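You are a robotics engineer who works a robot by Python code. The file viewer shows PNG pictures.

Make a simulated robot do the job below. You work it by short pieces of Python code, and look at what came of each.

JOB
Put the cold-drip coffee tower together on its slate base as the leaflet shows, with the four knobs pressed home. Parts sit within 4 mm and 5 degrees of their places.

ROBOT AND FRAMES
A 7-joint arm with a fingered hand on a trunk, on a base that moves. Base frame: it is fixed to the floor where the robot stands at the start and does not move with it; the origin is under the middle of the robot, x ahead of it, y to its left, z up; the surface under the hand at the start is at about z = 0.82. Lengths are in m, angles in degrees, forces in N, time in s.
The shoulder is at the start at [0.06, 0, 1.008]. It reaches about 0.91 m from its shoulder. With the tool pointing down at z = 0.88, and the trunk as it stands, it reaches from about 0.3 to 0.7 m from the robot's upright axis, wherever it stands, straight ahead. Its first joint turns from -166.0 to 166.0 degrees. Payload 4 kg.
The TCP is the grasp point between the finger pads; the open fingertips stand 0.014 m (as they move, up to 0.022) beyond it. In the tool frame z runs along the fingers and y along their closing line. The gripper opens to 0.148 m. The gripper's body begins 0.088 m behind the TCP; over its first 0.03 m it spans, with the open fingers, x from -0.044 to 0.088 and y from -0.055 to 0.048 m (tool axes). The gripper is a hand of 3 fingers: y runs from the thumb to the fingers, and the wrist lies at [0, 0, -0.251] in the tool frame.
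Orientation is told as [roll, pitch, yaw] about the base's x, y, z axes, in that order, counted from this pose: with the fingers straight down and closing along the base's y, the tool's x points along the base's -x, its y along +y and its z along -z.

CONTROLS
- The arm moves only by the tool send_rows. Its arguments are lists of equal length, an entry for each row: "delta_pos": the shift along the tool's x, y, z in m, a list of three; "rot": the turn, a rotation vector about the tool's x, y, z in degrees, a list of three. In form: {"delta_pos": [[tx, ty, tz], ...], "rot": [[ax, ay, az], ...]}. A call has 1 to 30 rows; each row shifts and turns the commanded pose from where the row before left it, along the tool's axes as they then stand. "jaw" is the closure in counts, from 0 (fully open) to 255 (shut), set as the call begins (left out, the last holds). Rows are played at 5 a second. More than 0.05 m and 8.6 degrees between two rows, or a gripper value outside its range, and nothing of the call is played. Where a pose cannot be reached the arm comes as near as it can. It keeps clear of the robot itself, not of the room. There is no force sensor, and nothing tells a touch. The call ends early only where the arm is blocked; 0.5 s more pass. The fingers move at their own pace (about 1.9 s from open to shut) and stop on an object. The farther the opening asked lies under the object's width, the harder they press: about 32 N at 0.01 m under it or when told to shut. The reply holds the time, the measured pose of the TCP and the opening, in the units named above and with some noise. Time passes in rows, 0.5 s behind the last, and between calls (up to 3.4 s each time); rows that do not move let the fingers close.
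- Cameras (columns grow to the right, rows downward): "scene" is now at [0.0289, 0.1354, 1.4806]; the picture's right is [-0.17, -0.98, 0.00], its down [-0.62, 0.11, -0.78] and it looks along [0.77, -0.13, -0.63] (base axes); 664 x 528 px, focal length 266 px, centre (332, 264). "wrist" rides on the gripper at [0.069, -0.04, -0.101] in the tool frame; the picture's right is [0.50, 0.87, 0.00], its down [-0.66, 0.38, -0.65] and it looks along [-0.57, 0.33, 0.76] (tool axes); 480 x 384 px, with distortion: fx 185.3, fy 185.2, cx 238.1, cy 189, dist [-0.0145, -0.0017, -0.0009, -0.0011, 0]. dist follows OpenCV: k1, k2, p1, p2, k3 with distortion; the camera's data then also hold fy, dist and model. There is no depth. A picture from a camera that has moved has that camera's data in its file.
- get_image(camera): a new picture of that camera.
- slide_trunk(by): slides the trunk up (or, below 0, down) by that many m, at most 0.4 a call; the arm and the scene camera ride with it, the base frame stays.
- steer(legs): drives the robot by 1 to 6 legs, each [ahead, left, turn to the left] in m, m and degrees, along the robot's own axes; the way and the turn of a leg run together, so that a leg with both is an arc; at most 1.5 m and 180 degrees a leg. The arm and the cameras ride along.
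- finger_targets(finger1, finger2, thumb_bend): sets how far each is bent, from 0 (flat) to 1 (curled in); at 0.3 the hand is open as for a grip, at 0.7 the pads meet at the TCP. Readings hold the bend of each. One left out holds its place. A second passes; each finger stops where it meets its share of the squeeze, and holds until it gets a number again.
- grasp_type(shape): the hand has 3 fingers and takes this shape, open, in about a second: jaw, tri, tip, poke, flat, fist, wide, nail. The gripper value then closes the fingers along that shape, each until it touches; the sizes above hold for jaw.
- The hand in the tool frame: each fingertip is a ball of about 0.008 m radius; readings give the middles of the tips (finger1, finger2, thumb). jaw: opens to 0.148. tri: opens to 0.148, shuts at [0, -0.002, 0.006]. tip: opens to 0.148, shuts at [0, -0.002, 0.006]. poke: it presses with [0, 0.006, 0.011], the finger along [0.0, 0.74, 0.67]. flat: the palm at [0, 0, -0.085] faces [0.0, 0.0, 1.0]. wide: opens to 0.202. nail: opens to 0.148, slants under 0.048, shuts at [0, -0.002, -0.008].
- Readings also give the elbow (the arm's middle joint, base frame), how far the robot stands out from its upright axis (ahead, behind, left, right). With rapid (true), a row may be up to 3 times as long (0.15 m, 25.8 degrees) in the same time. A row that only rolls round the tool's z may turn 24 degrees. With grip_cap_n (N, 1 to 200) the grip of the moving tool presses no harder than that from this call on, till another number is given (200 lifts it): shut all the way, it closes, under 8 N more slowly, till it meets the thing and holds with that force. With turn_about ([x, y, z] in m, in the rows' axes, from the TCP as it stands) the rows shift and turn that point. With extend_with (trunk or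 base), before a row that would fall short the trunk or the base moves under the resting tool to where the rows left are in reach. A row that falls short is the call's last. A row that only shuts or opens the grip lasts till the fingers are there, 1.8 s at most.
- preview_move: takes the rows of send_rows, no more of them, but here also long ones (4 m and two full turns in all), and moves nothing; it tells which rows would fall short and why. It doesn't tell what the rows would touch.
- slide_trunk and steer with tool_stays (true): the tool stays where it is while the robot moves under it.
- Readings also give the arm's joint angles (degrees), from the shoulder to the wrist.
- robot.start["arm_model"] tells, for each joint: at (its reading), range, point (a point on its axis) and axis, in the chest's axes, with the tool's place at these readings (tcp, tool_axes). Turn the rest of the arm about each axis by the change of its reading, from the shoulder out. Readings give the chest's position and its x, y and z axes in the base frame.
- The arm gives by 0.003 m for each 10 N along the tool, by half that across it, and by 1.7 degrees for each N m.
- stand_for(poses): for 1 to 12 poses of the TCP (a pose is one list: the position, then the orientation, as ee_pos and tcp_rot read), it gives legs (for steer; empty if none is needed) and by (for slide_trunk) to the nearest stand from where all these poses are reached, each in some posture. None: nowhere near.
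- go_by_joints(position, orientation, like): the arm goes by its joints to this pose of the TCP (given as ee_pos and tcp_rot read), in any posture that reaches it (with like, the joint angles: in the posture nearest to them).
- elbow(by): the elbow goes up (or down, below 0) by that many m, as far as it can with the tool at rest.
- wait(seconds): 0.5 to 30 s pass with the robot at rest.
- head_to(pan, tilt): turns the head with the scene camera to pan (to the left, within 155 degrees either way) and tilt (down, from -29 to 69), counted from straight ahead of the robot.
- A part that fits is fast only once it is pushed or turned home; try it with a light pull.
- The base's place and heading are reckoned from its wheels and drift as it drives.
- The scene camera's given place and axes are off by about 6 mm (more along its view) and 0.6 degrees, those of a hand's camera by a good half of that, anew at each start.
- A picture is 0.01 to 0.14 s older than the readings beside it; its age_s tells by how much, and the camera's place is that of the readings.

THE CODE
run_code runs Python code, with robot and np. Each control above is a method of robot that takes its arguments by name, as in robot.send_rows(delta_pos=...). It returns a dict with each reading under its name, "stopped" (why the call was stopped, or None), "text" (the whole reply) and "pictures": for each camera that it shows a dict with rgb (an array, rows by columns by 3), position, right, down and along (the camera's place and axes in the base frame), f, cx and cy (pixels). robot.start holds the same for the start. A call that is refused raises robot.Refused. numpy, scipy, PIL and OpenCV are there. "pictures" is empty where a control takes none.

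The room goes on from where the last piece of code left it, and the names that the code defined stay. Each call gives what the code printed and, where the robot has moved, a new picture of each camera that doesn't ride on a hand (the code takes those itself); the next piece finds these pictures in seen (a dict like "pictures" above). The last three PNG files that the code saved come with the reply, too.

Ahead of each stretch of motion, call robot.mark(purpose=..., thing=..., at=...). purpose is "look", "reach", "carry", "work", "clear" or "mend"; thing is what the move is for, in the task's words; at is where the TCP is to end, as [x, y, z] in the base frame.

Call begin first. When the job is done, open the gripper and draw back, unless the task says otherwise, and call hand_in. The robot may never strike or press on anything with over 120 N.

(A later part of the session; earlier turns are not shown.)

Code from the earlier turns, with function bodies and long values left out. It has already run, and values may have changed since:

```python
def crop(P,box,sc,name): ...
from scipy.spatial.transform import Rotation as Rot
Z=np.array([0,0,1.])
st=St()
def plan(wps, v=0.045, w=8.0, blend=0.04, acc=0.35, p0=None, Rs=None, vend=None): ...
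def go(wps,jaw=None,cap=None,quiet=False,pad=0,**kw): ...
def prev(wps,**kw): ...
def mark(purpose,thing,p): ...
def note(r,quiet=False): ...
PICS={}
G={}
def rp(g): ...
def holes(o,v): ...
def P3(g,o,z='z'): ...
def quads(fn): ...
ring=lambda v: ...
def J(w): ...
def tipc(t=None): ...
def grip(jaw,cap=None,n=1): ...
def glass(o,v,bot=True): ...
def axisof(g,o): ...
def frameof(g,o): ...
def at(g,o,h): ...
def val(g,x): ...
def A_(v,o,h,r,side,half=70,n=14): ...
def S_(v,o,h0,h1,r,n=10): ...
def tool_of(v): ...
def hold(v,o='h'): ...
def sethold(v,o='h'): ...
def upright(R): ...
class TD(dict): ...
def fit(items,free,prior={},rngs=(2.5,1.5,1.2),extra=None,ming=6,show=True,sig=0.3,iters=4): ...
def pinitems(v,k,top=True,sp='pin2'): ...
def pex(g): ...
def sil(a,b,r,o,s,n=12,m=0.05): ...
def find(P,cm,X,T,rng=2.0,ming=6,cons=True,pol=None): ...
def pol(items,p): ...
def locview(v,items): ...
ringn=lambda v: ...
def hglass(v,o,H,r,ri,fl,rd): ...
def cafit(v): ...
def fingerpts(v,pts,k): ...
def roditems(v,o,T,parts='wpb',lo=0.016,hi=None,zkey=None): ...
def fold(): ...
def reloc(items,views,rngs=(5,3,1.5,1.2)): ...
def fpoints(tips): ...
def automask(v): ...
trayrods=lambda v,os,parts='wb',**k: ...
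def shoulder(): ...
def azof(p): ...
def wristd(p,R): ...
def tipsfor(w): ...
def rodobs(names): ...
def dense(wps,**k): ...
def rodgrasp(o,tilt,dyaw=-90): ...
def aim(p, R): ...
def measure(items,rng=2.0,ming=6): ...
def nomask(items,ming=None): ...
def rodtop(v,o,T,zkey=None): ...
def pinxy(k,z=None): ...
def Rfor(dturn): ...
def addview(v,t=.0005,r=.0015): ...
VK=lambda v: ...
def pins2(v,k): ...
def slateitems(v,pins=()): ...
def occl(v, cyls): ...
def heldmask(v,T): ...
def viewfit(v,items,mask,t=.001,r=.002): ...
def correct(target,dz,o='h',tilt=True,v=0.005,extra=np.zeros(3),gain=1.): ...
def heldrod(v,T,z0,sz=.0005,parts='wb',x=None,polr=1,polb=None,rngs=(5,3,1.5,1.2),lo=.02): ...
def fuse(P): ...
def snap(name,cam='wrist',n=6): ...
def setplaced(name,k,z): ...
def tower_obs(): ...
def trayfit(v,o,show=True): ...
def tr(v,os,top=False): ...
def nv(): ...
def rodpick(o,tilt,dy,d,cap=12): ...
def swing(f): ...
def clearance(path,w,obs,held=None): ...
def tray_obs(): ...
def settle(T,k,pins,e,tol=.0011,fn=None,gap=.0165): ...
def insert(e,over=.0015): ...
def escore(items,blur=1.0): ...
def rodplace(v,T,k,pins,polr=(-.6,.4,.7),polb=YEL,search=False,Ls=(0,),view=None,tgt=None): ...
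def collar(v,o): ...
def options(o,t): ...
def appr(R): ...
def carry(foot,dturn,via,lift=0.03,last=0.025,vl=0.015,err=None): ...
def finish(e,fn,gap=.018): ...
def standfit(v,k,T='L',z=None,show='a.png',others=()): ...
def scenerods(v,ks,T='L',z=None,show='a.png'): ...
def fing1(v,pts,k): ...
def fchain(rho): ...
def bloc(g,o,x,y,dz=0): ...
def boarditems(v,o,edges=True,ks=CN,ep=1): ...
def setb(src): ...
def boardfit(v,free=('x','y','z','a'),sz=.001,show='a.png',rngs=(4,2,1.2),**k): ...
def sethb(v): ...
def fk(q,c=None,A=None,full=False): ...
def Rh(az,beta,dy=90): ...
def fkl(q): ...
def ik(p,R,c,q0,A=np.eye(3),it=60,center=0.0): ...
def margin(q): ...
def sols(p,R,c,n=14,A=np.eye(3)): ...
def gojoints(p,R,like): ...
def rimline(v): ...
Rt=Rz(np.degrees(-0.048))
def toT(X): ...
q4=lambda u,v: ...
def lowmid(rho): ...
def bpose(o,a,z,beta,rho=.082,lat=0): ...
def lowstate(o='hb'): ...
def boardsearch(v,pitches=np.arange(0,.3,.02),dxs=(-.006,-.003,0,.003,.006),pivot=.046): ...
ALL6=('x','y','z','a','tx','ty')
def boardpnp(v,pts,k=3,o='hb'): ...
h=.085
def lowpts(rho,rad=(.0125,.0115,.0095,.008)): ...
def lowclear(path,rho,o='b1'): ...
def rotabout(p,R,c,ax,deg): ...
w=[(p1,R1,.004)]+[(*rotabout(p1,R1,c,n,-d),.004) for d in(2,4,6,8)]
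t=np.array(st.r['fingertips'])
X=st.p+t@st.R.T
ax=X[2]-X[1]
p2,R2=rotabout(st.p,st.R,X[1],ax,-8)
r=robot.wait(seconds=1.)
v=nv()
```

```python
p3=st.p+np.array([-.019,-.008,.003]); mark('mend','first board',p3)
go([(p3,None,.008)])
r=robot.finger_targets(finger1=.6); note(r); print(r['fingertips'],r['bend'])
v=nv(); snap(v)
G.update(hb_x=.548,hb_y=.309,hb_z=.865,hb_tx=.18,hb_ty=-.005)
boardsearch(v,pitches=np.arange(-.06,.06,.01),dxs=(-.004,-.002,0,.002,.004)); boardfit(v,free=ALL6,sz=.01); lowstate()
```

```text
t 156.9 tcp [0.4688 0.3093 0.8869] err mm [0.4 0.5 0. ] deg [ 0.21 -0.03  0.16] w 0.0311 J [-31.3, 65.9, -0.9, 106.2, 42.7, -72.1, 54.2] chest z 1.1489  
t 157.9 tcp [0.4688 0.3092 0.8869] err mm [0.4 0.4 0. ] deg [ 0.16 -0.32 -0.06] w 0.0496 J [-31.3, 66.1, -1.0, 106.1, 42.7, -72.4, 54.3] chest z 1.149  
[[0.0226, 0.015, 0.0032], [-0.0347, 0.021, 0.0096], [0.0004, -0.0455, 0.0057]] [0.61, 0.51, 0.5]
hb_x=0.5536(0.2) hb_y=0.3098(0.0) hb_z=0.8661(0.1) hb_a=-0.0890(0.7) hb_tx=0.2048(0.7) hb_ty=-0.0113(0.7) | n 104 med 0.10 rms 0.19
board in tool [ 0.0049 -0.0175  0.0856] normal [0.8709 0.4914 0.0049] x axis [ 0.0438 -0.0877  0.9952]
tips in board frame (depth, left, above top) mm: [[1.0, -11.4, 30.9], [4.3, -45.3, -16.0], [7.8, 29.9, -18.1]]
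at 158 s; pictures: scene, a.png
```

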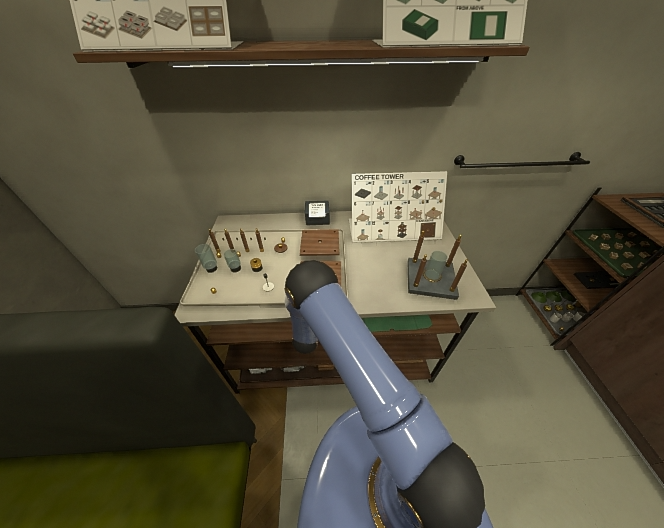

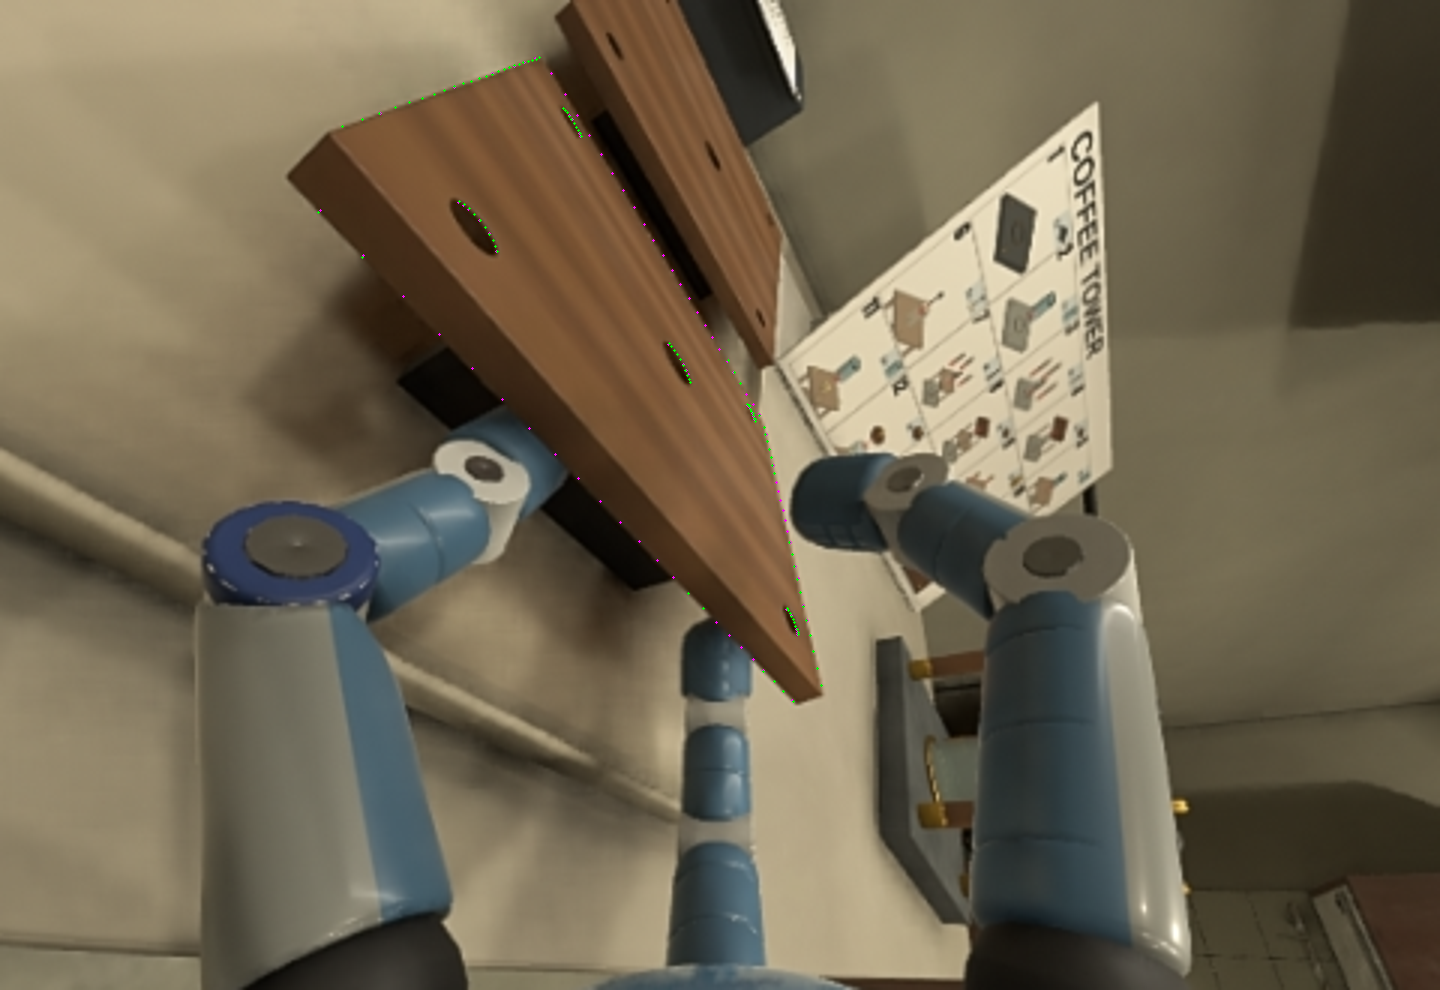

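```python
def walk(piv,up,down,adv,p0=None,R0_=None):
    # piv: index of the carrying tip (1 or 2); it rises by up, the other sinks by down and then advances by adv along the board
    p=st.p if p0 is None else p0; R=st.R if R0_ is None else R0_
    t=np.array(st.r['fingertips']); X=p+t@R.T; o=3-piv; n=axisof(G,'hb'); d=X[o]-X[piv]; L=np.linalg.norm(d)
    fw=bloc(G,'hb',1,0)-P3(G,'hb')
    p1,R1=rotabout(p,R,X[piv],np.cross(n,d),np.degrees((up+down)/L)); p1=p1+n*up; c=X[piv]+n*up
    sg=np.sign(np.cross(n,d)@fw); d1=(p1+R1@t[o])-c
    from scipy.optimize import brentq
    ang=brentq(lambda a:(Rot.from_rotvec(n*sg*np.radians(a)).as_matrix()@d1-d1)@fw-adv,0,40)
    w=[(p1,R1,.004)]+[(*rotabout(p1,R1,c,n,sg*a),.01) for a in np.linspace(0,ang,5)[1:]]
    print('turn',sg*ang,'tips',np.round(X,4).tolist(),'->',np.round(w[-1][0]+t@w[-1][1].T,4).tolist()); return w
w=walk(2,.002,.003,.0205)
for q in plan(w,blend=.001,w=5): print(np.round(q[0],4),lowclear([q[:2]],.043))
prev(w,blend=.001,w=5)
print(robot.start['arm_model'] if False else [j['range'] for j in robot.start['arm_model']['joints']] if 'joints' in robot.start['arm_model'] else robot.start['arm_model'].keys())
```

```text
turn 15.720583606800451 tips [[0.4766, 0.3061, 0.9128], [0.4671, 0.2724, 0.8666], [0.4768, 0.347, 0.863]] -> [[0.4879, 0.3017, 0.9096], [0.4867, 0.2725, 0.8595], [0.4772, 0.347, 0.8649]]
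[0.4683 0.3082 0.8866] {'rim': np.float64(15.9), 'floor': np.float64(28.6), 'board': np.float64(-0.9), 'stand1': np.float64(18.0)}
[0.4689 0.3072 0.8861] {'rim': np.float64(14.1), 'floor': np.float64(26.0), 'board': np.float64(-1.8), 'stand1': np.float64(18.4)}
[0.4722 0.3063 0.8854] {'rim': np.float64(12.0), 'floor': np.float64(24.5), 'board': np.float64(-4.7), 'stand1': np.float64(18.3)}
[0.4755 0.3057 0.8847] {'rim': np.float64(9.7), 'floor': np.float64(22.9), 'board': np.float64(-6.2), 'stand1': np.float64(12.9)}
[0.4778 0.3054 0.8843] {'rim': np.float64(7.9), 'floor': np.float64(21.8), 'board': np.float64(-7.2), 'stand1': np.float64(8.7)}
[0.479  0.3053 0.884 ] {'rim': np.float64(7.3), 'floor': np.float64(21.2), 'board': np.float64(-7.8), 'stand1': np.float64(6.7)}
6 rows: every row is in reach
fingertips at the last pose, as now bent (base frame): [[0.569, 0.1, 0.909], [0.558, 0.073, 0.859], [0.576, 0.146, 0.865]]
dict_keys(['at', 'range', 'point', 'axis', 'slides', 'tcp', 'tool_axes'])
at 158 s; pictures: scene
```

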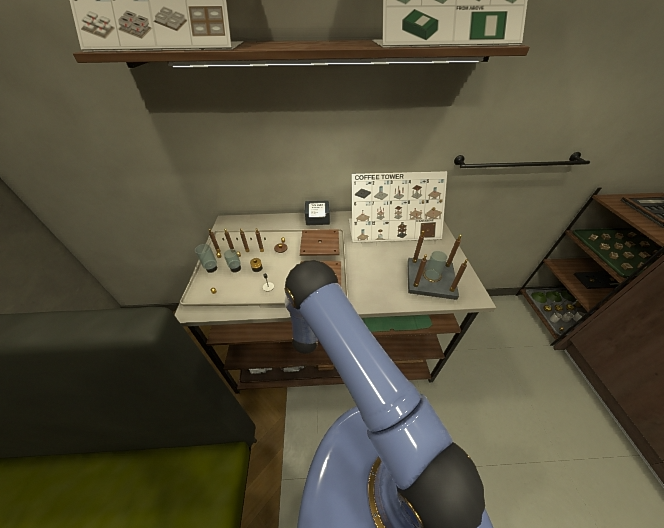

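```python
mark('mend','first board',w[-1][0])
go(w,blend=.001,w=5); print(st.r['fingertips'],st.r['bend'])
v=nv(); snap(v); boardsearch(v,pitches=np.arange(-.02,.04,.01),dxs=(-.002,0,.002,.004)); boardfit(v,free=ALL6,sz=.01); lowstate()
```

```text
t 159.6 tcp [0.4801 0.3046 0.8842] err mm [ 1.1 -0.7  0.2] deg [ 0.11 -0.13 -0.05] w 0.0512 J [-25.0, 65.6, -4.9, 110.8, 17.0, -73.6, 69.1] chest z 1.149  
[[0.0232, 0.0155, 0.0032], [-0.0336, 0.0211, 0.0099], [0.0006, -0.0457, 0.0069]] [0.6, 0.52, 0.51]
hb_x=0.5579(0.2) hb_y=0.3093(0.1) hb_z=0.8649(0.1) hb_a=-0.0896(1.5) hb_tx=0.2081(1.0) hb_ty=-0.0112(1.1) | n 86 med 0.10 rms 0.20
board in tool [-0.004  -0.0003  0.08  ] normal [0.9004 0.435  0.0027] x axis [-0.0783  0.156   0.9846]
tips in board frame (depth, left, above top) mm: [[9.7, -15.7, 31.2], [21.6, -43.8, -17.5], [5.6, 29.5, -15.8]]
at 160 s; pictures: scene, a.png
```

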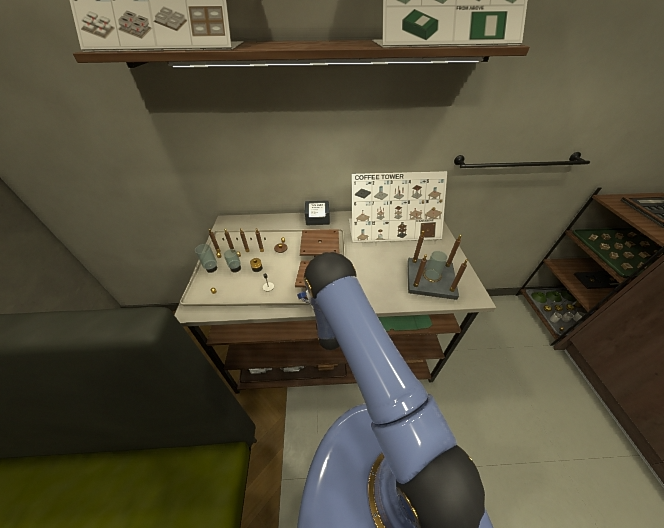

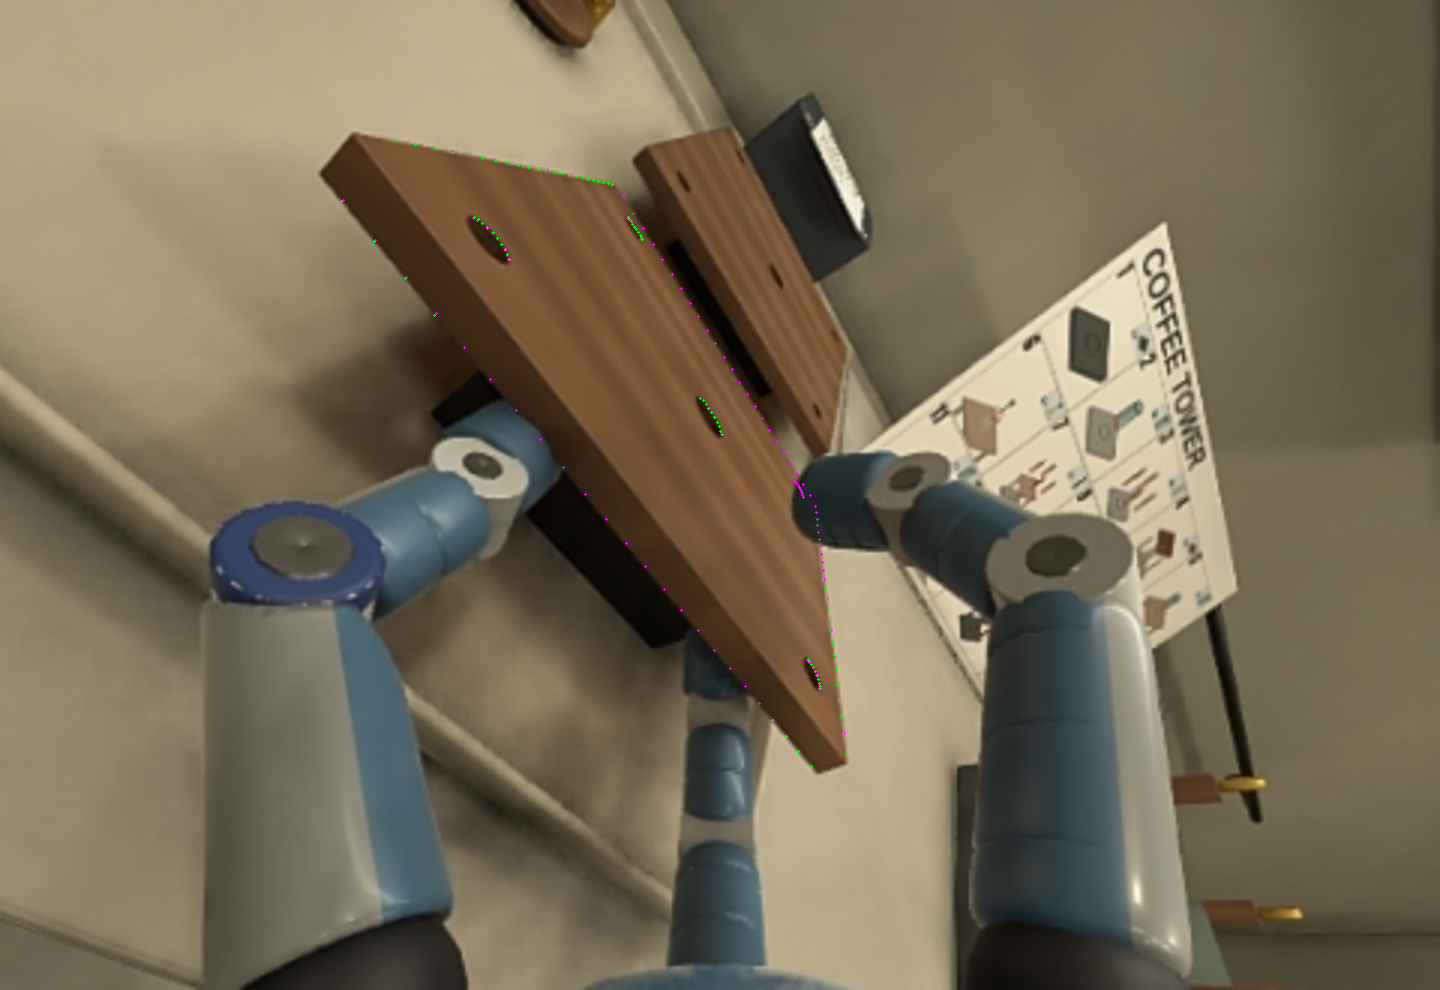

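```python
w=walk(1,.0048,.0005,.0185)
print(lowclear(plan(w,blend=.001,w=6),.043))
mark('mend','first board',w[-1][0])
go(w,blend=.001,w=6); print(st.r['fingertips'],st.r['bend'])
v=nv(); snap(v); boardsearch(v,pitches=np.arange(-.02,.05,.01),dxs=(-.002,0,.002,.004,.006)); boardfit(v,free=ALL6,sz=.01); lowstate()
```

```text
turn -14.226280957881643 tips [[0.4881, 0.3015, 0.9103], [0.4871, 0.2729, 0.8605], [0.4784, 0.3473, 0.8648]] -> [[0.4963, 0.3062, 0.9113], [0.4881, 0.2728, 0.8652], [0.4965, 0.3473, 0.8605]]
{'rim': np.float64(10.2), 'floor': np.float64(24.1), 'board': np.float64(-5.2), 'stand1': np.float64(4.4)}
t 160.9 tcp [0.4887 0.3081 0.885 ] err mm [ 0.8 -0.7  0.4] deg [ 0.05 -0.33  0.41] w 0.05 J [-30.3, 67.1, -2.3, 103.0, 39.7, -69.8, 54.2] chest z 1.149  
[[0.0232, 0.0155, 0.0032], [-0.0348, 0.0209, 0.0099], [0.0002, -0.0462, 0.0062]] [0.6, 0.52, 0.5]
hb_x=0.5600(0.2) hb_y=0.3084(0.0) hb_z=0.8656(0.1) hb_a=-0.0744(0.6) hb_tx=0.2337(0.7) hb_ty=-0.0113(0.7) | n 104 med 0.08 rms 0.17
board in tool [ 0.0015 -0.0129  0.0726] normal [0.8679 0.4956 0.0328] x axis [ 0.0118 -0.0866  0.9962]
tips in board frame (depth, left, above top) mm: [[13.7, -8.2, 30.7], [19.2, -42.2, -16.7], [21.7, 33.5, -19.8]]
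at 161 s; pictures: scene, a.png
```

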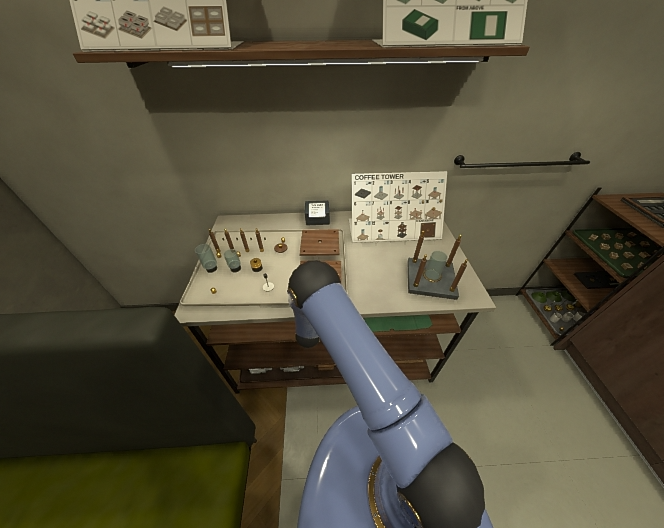

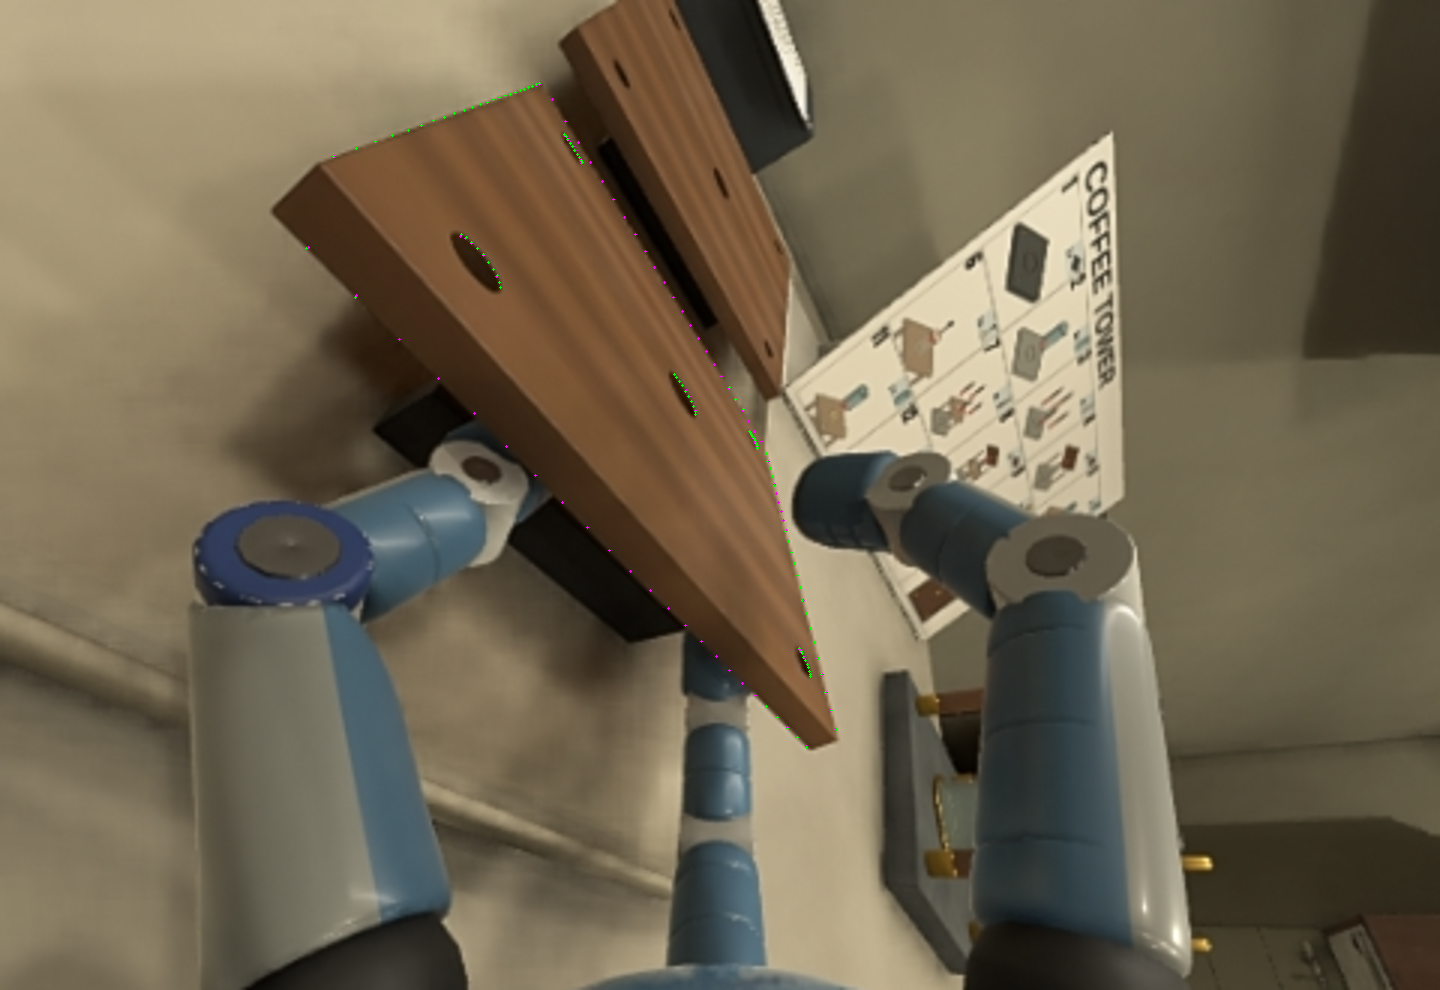

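```python
mark('reach','first board',st.p)
r=robot.finger_targets(finger1=.745,finger2=.585,thumb_bend=.585); note(r); print(r['fingertips'],r['bend'])
r=robot.wait(seconds=1.); note(r); print(r['fingertips'],r['bend'])
v=nv(); snap(v); G['hb_z']+=.002
boardsearch(v,pitches=np.arange(-.08,.08,.01),dxs=(-.004,-.002,0,.002,.004,.006)); boardfit(v,free=ALL6,sz=.01); lowstate()
```

```text
t 162.2 tcp [0.4885 0.3078 0.8849] err mm [ 0.6 -1.   0.3] deg [-0.04 -0.29  0.21] w 0.0204 J [-30.3, 67.1, -2.3, 103.1, 39.8, -69.8, 54.0] chest z 1.1489  
[[0.0042, -0.0003, 0.0032], [-0.0288, 0.0122, 0.0064], [0.0004, -0.0353, 0.0049]] [0.73, 0.57, 0.54]
t 163.2 tcp [0.4884 0.3079 0.8848] err mm [ 0.5 -0.9  0.2] deg [-0.01 -0.24  0.29] w 0.0223 J [-30.3, 67.0, -2.3, 103.1, 39.7, -69.7, 54.1] chest z 1.1489  
[[0.001, 0.0005, 0.001], [-0.0314, 0.0114, 0.0073], [-0.0004, -0.0366, 0.0062]] [0.74, 0.56, 0.55]
hb_x=0.5617(0.4) hb_y=0.3108(0.7) hb_z=0.8673(0.2) hb_a=-0.1090(9.5) hb_tx=0.2197(2.6) hb_ty=0.0038(2.3) | n 43 med 0.23 rms 0.41
board in tool [ 0.005  -0.0144  0.0737] normal [0.8737 0.4861 0.0154] x axis [ 0.0099 -0.0493  0.9987]
tips in board frame (depth, left, above top) mm: [[11.6, -11.4, 2.7], [17.0, -37.0, -20.3], [18.6, 20.0, -16.5]]
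at 163 s; pictures: scene, a.png
```

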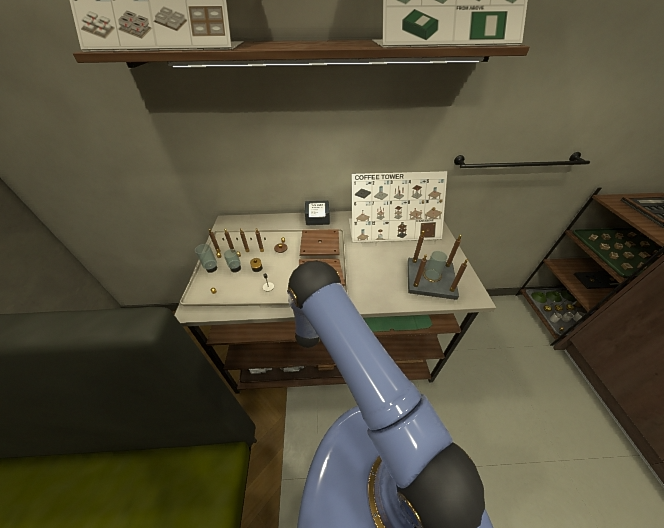

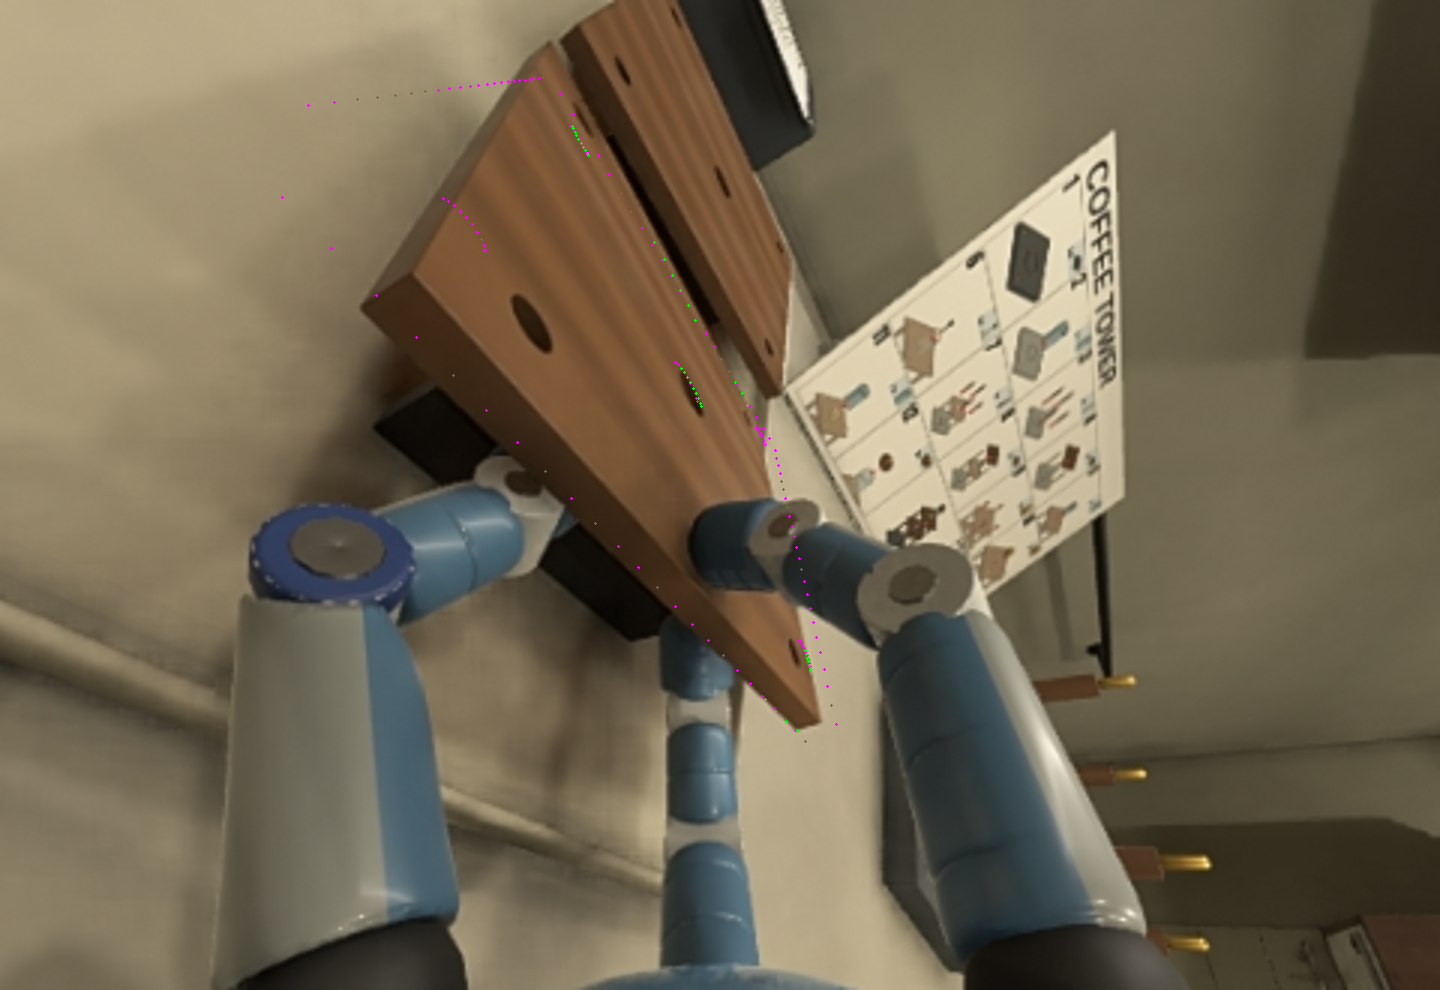

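```python
boardpnp(v,[((-h,h),(414,273)),((h,h),(552,41)),((-h,-h),(821,720)),((-.066,.066),(531,323)),((.066,.066),(583,118)),((0,0),(692,394)),((.066,-.066),(748,418)),((-.066,-.066),(795,652)),((-h,h,-.0085),(361,308))])
boardfit(v,free=ALL6,sz=.01,rngs=(2,1.2)); lowstate()
```

```text
{'x': np.float64(0.5646), 'y': np.float64(0.3047), 'z': np.float64(0.8661), 'a': np.float64(0.0433), 'tx': np.float64(0.1831), 'ty': np.float64(-0.0664)} res [-1.   0.2 -0.2 -0.4  0.3  0.6  0.3  0.6  0.1  0.6 -0.  -0.3 -0.1 -0.4 -0.4 -0.3  0.9 -0.6]
hb_x=0.5634(0.2) hb_y=0.3049(0.0) hb_z=0.8663(0.1) hb_a=0.0430(0.7) hb_tx=0.1866(0.8) hb_ty=-0.0708(0.7) | n 95 med 0.10 rms 0.25
board in tool [ 0.0017 -0.0099  0.0765] normal [ 0.8337  0.5521 -0.0046] x axis [ 0.1138 -0.1636  0.9799]
tips in board frame (depth, left, above top) mm: [[9.2, 6.2, 5.5], [9.9, -21.5, -15.5], [20.2, 34.7, -16.2]]
at 163 s; pictures: a.png
```

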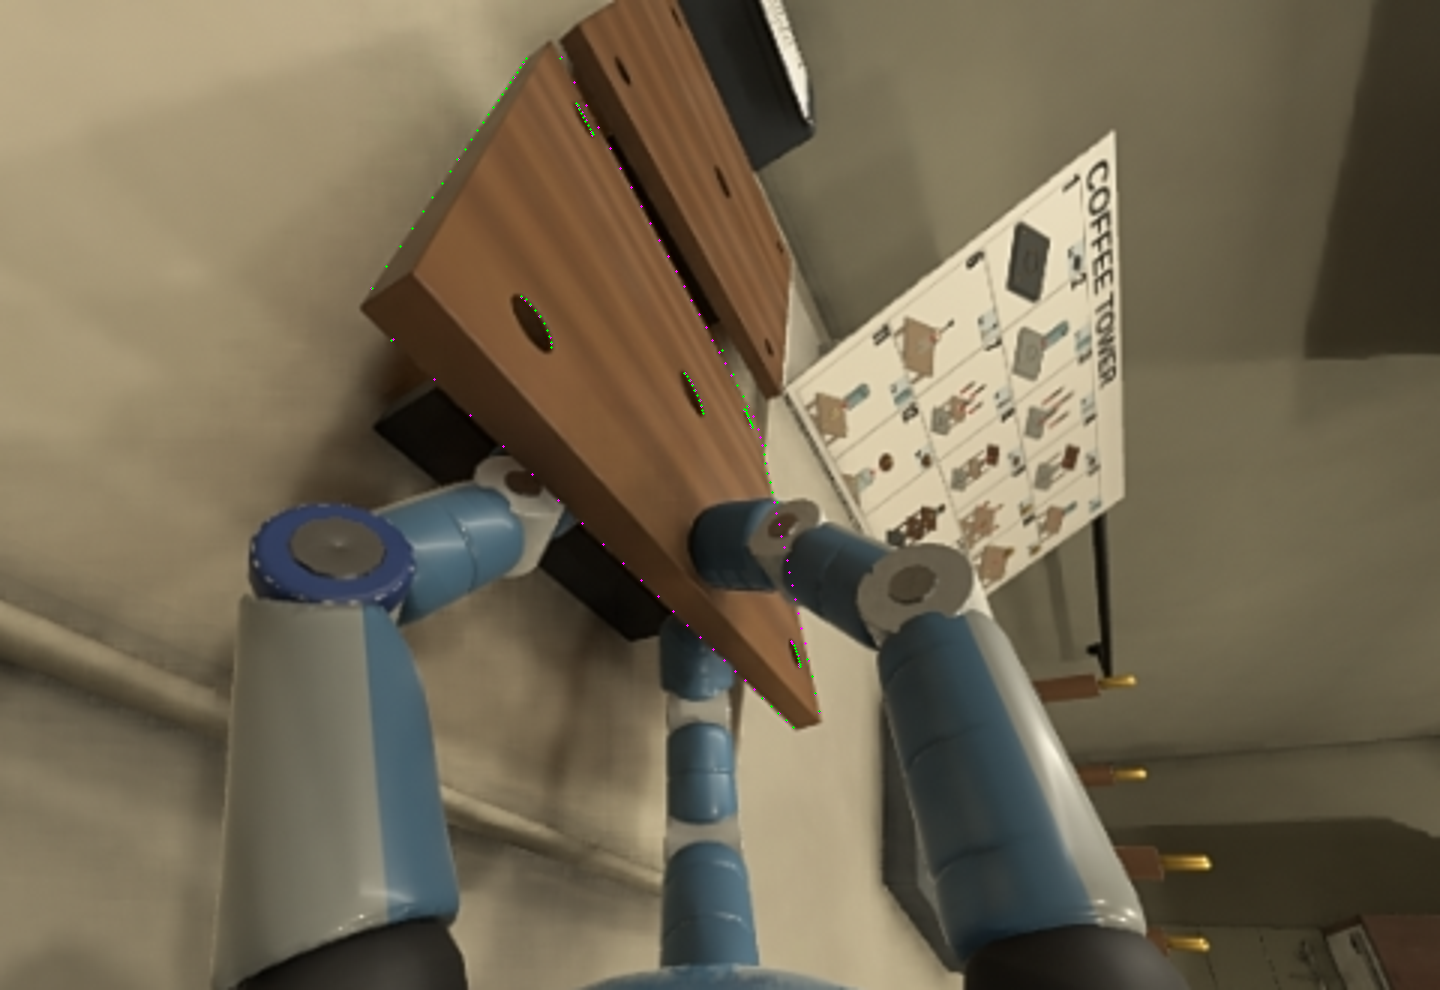

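```python
mark('carry','first board',[.465,-.117,1.03])
go([(st.p+[0,0,.014],None,.008)]); print(st.r['fingertips'],st.r['bend'])
v=nv(); snap(v); sethb(v)
boardsearch(v,pitches=np.arange(-.04,.12,.01),dxs=(-.002,0,.002),pivot=-.07); boardfit(v,free=ALL6,sz=.01); lowstate()
```

```text
t 164.2 tcp [0.4887 0.3075 0.8991] err mm [ 0.8 -1.3  0.5] deg [ 0.04 -0.14  0.36] w 0.0222 J [-30.3, 64.7, -2.3, 104.8, 39.8, -69.1, 53.6] chest z 1.1489  
[[0.001, 0.0005, 0.001], [-0.0321, 0.0109, 0.0072], [-0.0004, -0.0366, 0.0062]] [0.74, 0.56, 0.55]
hb_x=0.5656(0.3) hb_y=0.3061(0.1) hb_z=0.8804(0.1) hb_a=0.0577(1.6) hb_tx=0.1798(1.0) hb_ty=-0.0880(1.2) | n 55 med 0.30 rms 0.52
board in tool [ 0.0028 -0.0108  0.0783] normal [ 0.8246  0.5656 -0.0103] x axis [ 0.1294 -0.1709  0.9768]
tips in board frame (depth, left, above top) mm: [[7.3, 6.4, 5.8], [7.3, -21.5, -15.7], [18.6, 34.5, -16.4]]
at 164 s; pictures: scene, a.png
```

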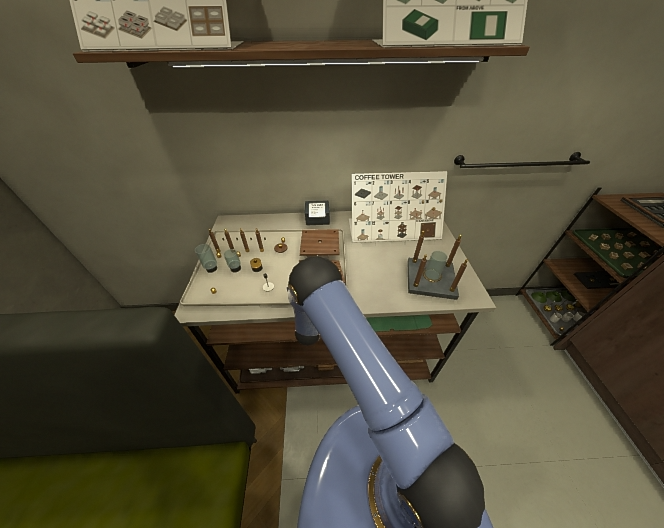

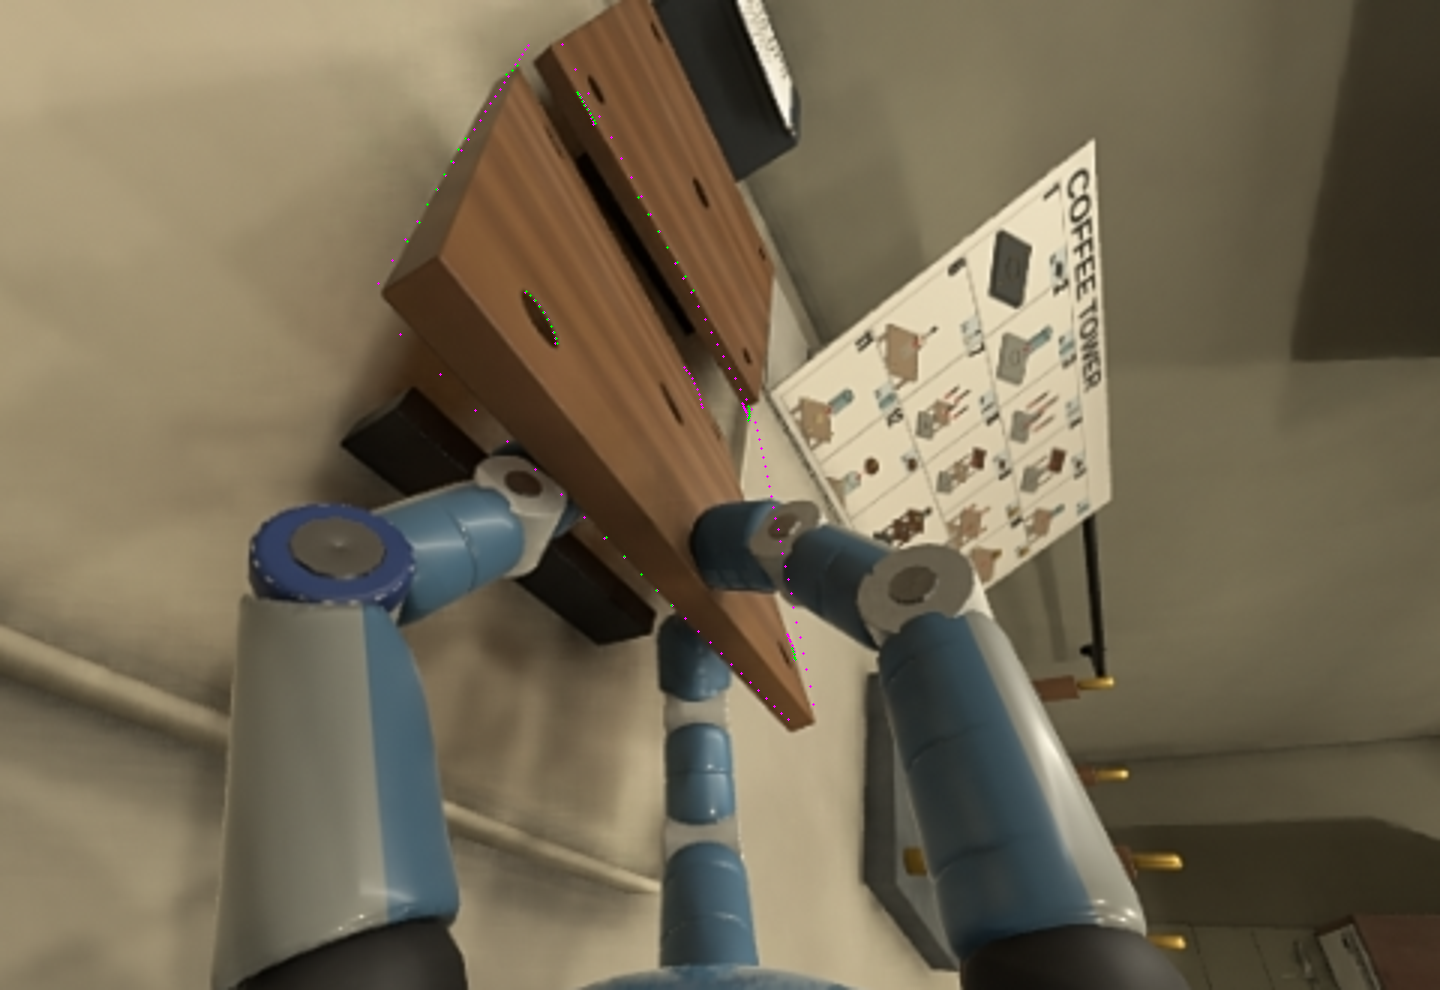

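```python
boardpnp(v,[((-h,h),(439,258)),((h,h),(516,68)),((-h,-h),(814,720)),((-.066,.066),(541,318)),((.066,.066),(556,140)),((0,0),(672,402)),((.066,-.066),(720,432)),((-.066,-.066),(785,654)),((-h,h,-.0085),(383,295))])
boardfit(v,free=ALL6,sz=.01,rngs=(2,1.2)); lowstate()
def standgap():
    F=frameof(G,'hb'); c=[np.array([.5468,.3135,.8495])+Rt@np.array([.05,s*.05,0]) for s in(-1,1)]
    print('gap to the stand corners (right, left) mm',[round((-(x-P3(G,'hb'))@F[:,2]-.008)*1e3,1) for x in c])
standgap()
```

```text
{'x': np.float64(0.564), 'y': np.float64(0.305), 'z': np.float64(0.8723), 'a': np.float64(0.0509), 'tx': np.float64(0.2924), 'ty': np.float64(-0.0996)} res [-0.6  0.2  1.  -0.7  0.7  0.5 -0.6  1.  -0.8  0.6  0.   0.2 -0.7 -0.4 -0.  -0.6  0.9 -0.8]
hb_x=0.5618(0.3) hb_y=0.3054(0.0) hb_z=0.8731(0.1) hb_a=0.0506(0.7) hb_tx=0.2952(0.9) hb_ty=-0.1065(0.7) | n 91 med 0.11 rms 0.33
board in tool [-0.0047 -0.0138  0.0762] normal [0.8214 0.5616 0.0993] x axis [ 0.0309 -0.2178  0.9755]
tips in board frame (depth, left, above top) mm: [[8.7, 6.6, 5.2], [11.5, -21.8, -15.5], [21.8, 34.4, -16.3]]
gap to the stand corners (right, left) mm [np.float64(0.8), np.float64(9.6)]
at 164 s; pictures: a.png
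```

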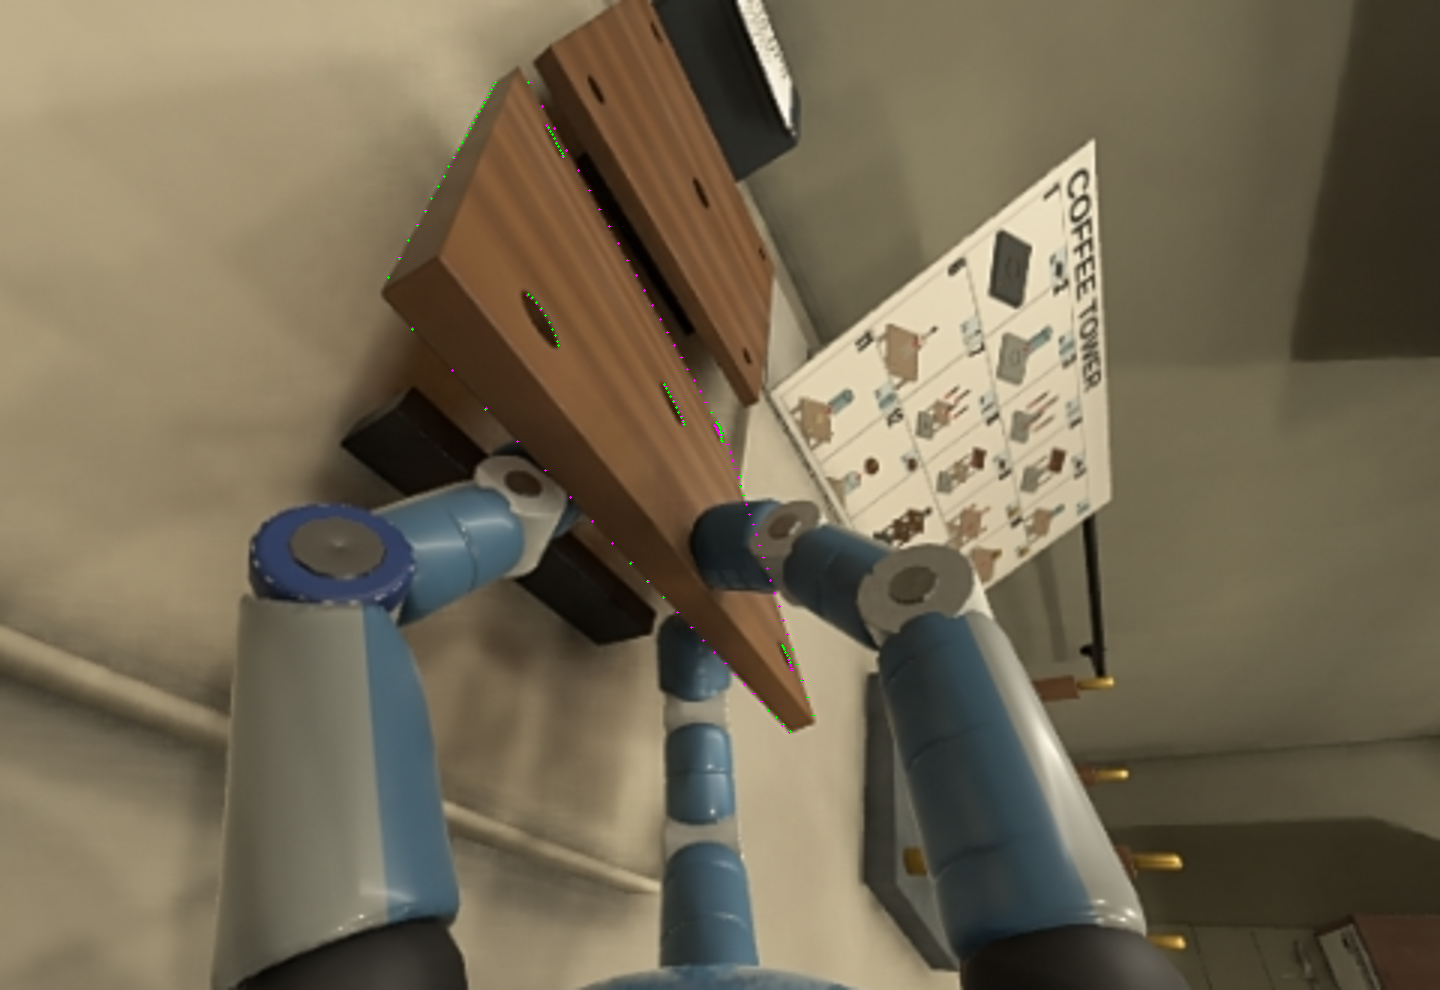

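```python
print(robot.start['arm_model']['range'])
n=axisof(G,'hb'); ax=np.cross(n,Z); print(ax)
p4,R4=rotabout(st.p,st.R,st.p,ax,7); p4=p4+[0,0,.004]
go([(p4,R4,.008)],w=4); print(st.r['fingertips'],st.r['bend'])
def heldfit(v,dp=np.arange(-.04,.1,.01),show='a.png'):
    sethb(v); boardsearch(v,pitches=dp,dxs=(-.002,0,.002),pivot=-.07); boardfit(v,free=ALL6,sz=.01,show=show,rngs=(3,2,1.2)); lowstate()
v=nv(); snap(v); heldfit(v); standgap()
```

```text
[[-164.0, 164.0], [-84.0, 118.0], [-147.0, 147.0], [2.0, 147.0], [-164.0, 164.0], [-115.0, 115.0], [-172.0, 172.0]]
[-0.1016 -0.2816  0.    ]
t 165.4 tcp [0.487  0.3076 0.9025] err mm [-0.9 -1.2 -0.1] deg [ 0.25 -0.2   0.12] w 0.0225 J [-32.0, 68.8, -3.6, 102.6, 40.6, -76.8, 54.7] chest z 1.149  
[[0.001, 0.0005, 0.001], [-0.0321, 0.0109, 0.0072], [-0.0004, -0.0366, 0.0062]] [0.74, 0.56, 0.55]
hb_x=0.5629(0.3) hb_y=0.3040(0.1) hb_z=0.8848(0.1) hb_a=0.0419(0.9) hb_tx=0.1851(0.8) hb_ty=-0.0723(0.7) | n 96 med 0.16 rms 0.32
board in tool [-0.0055 -0.0145  0.0761] normal [0.8183 0.5634 0.1142] x axis [ 0.0212 -0.228   0.9734]
tips in board frame (depth, left, above top) mm: [[8.6, 6.7, 5.2], [11.5, -21.8, -15.3], [22.1, 34.3, -16.3]]
gap to the stand corners (right, left) mm [np.float64(17.9), np.float64(24.1)]
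at 165 s; pictures: scene, a.png
```

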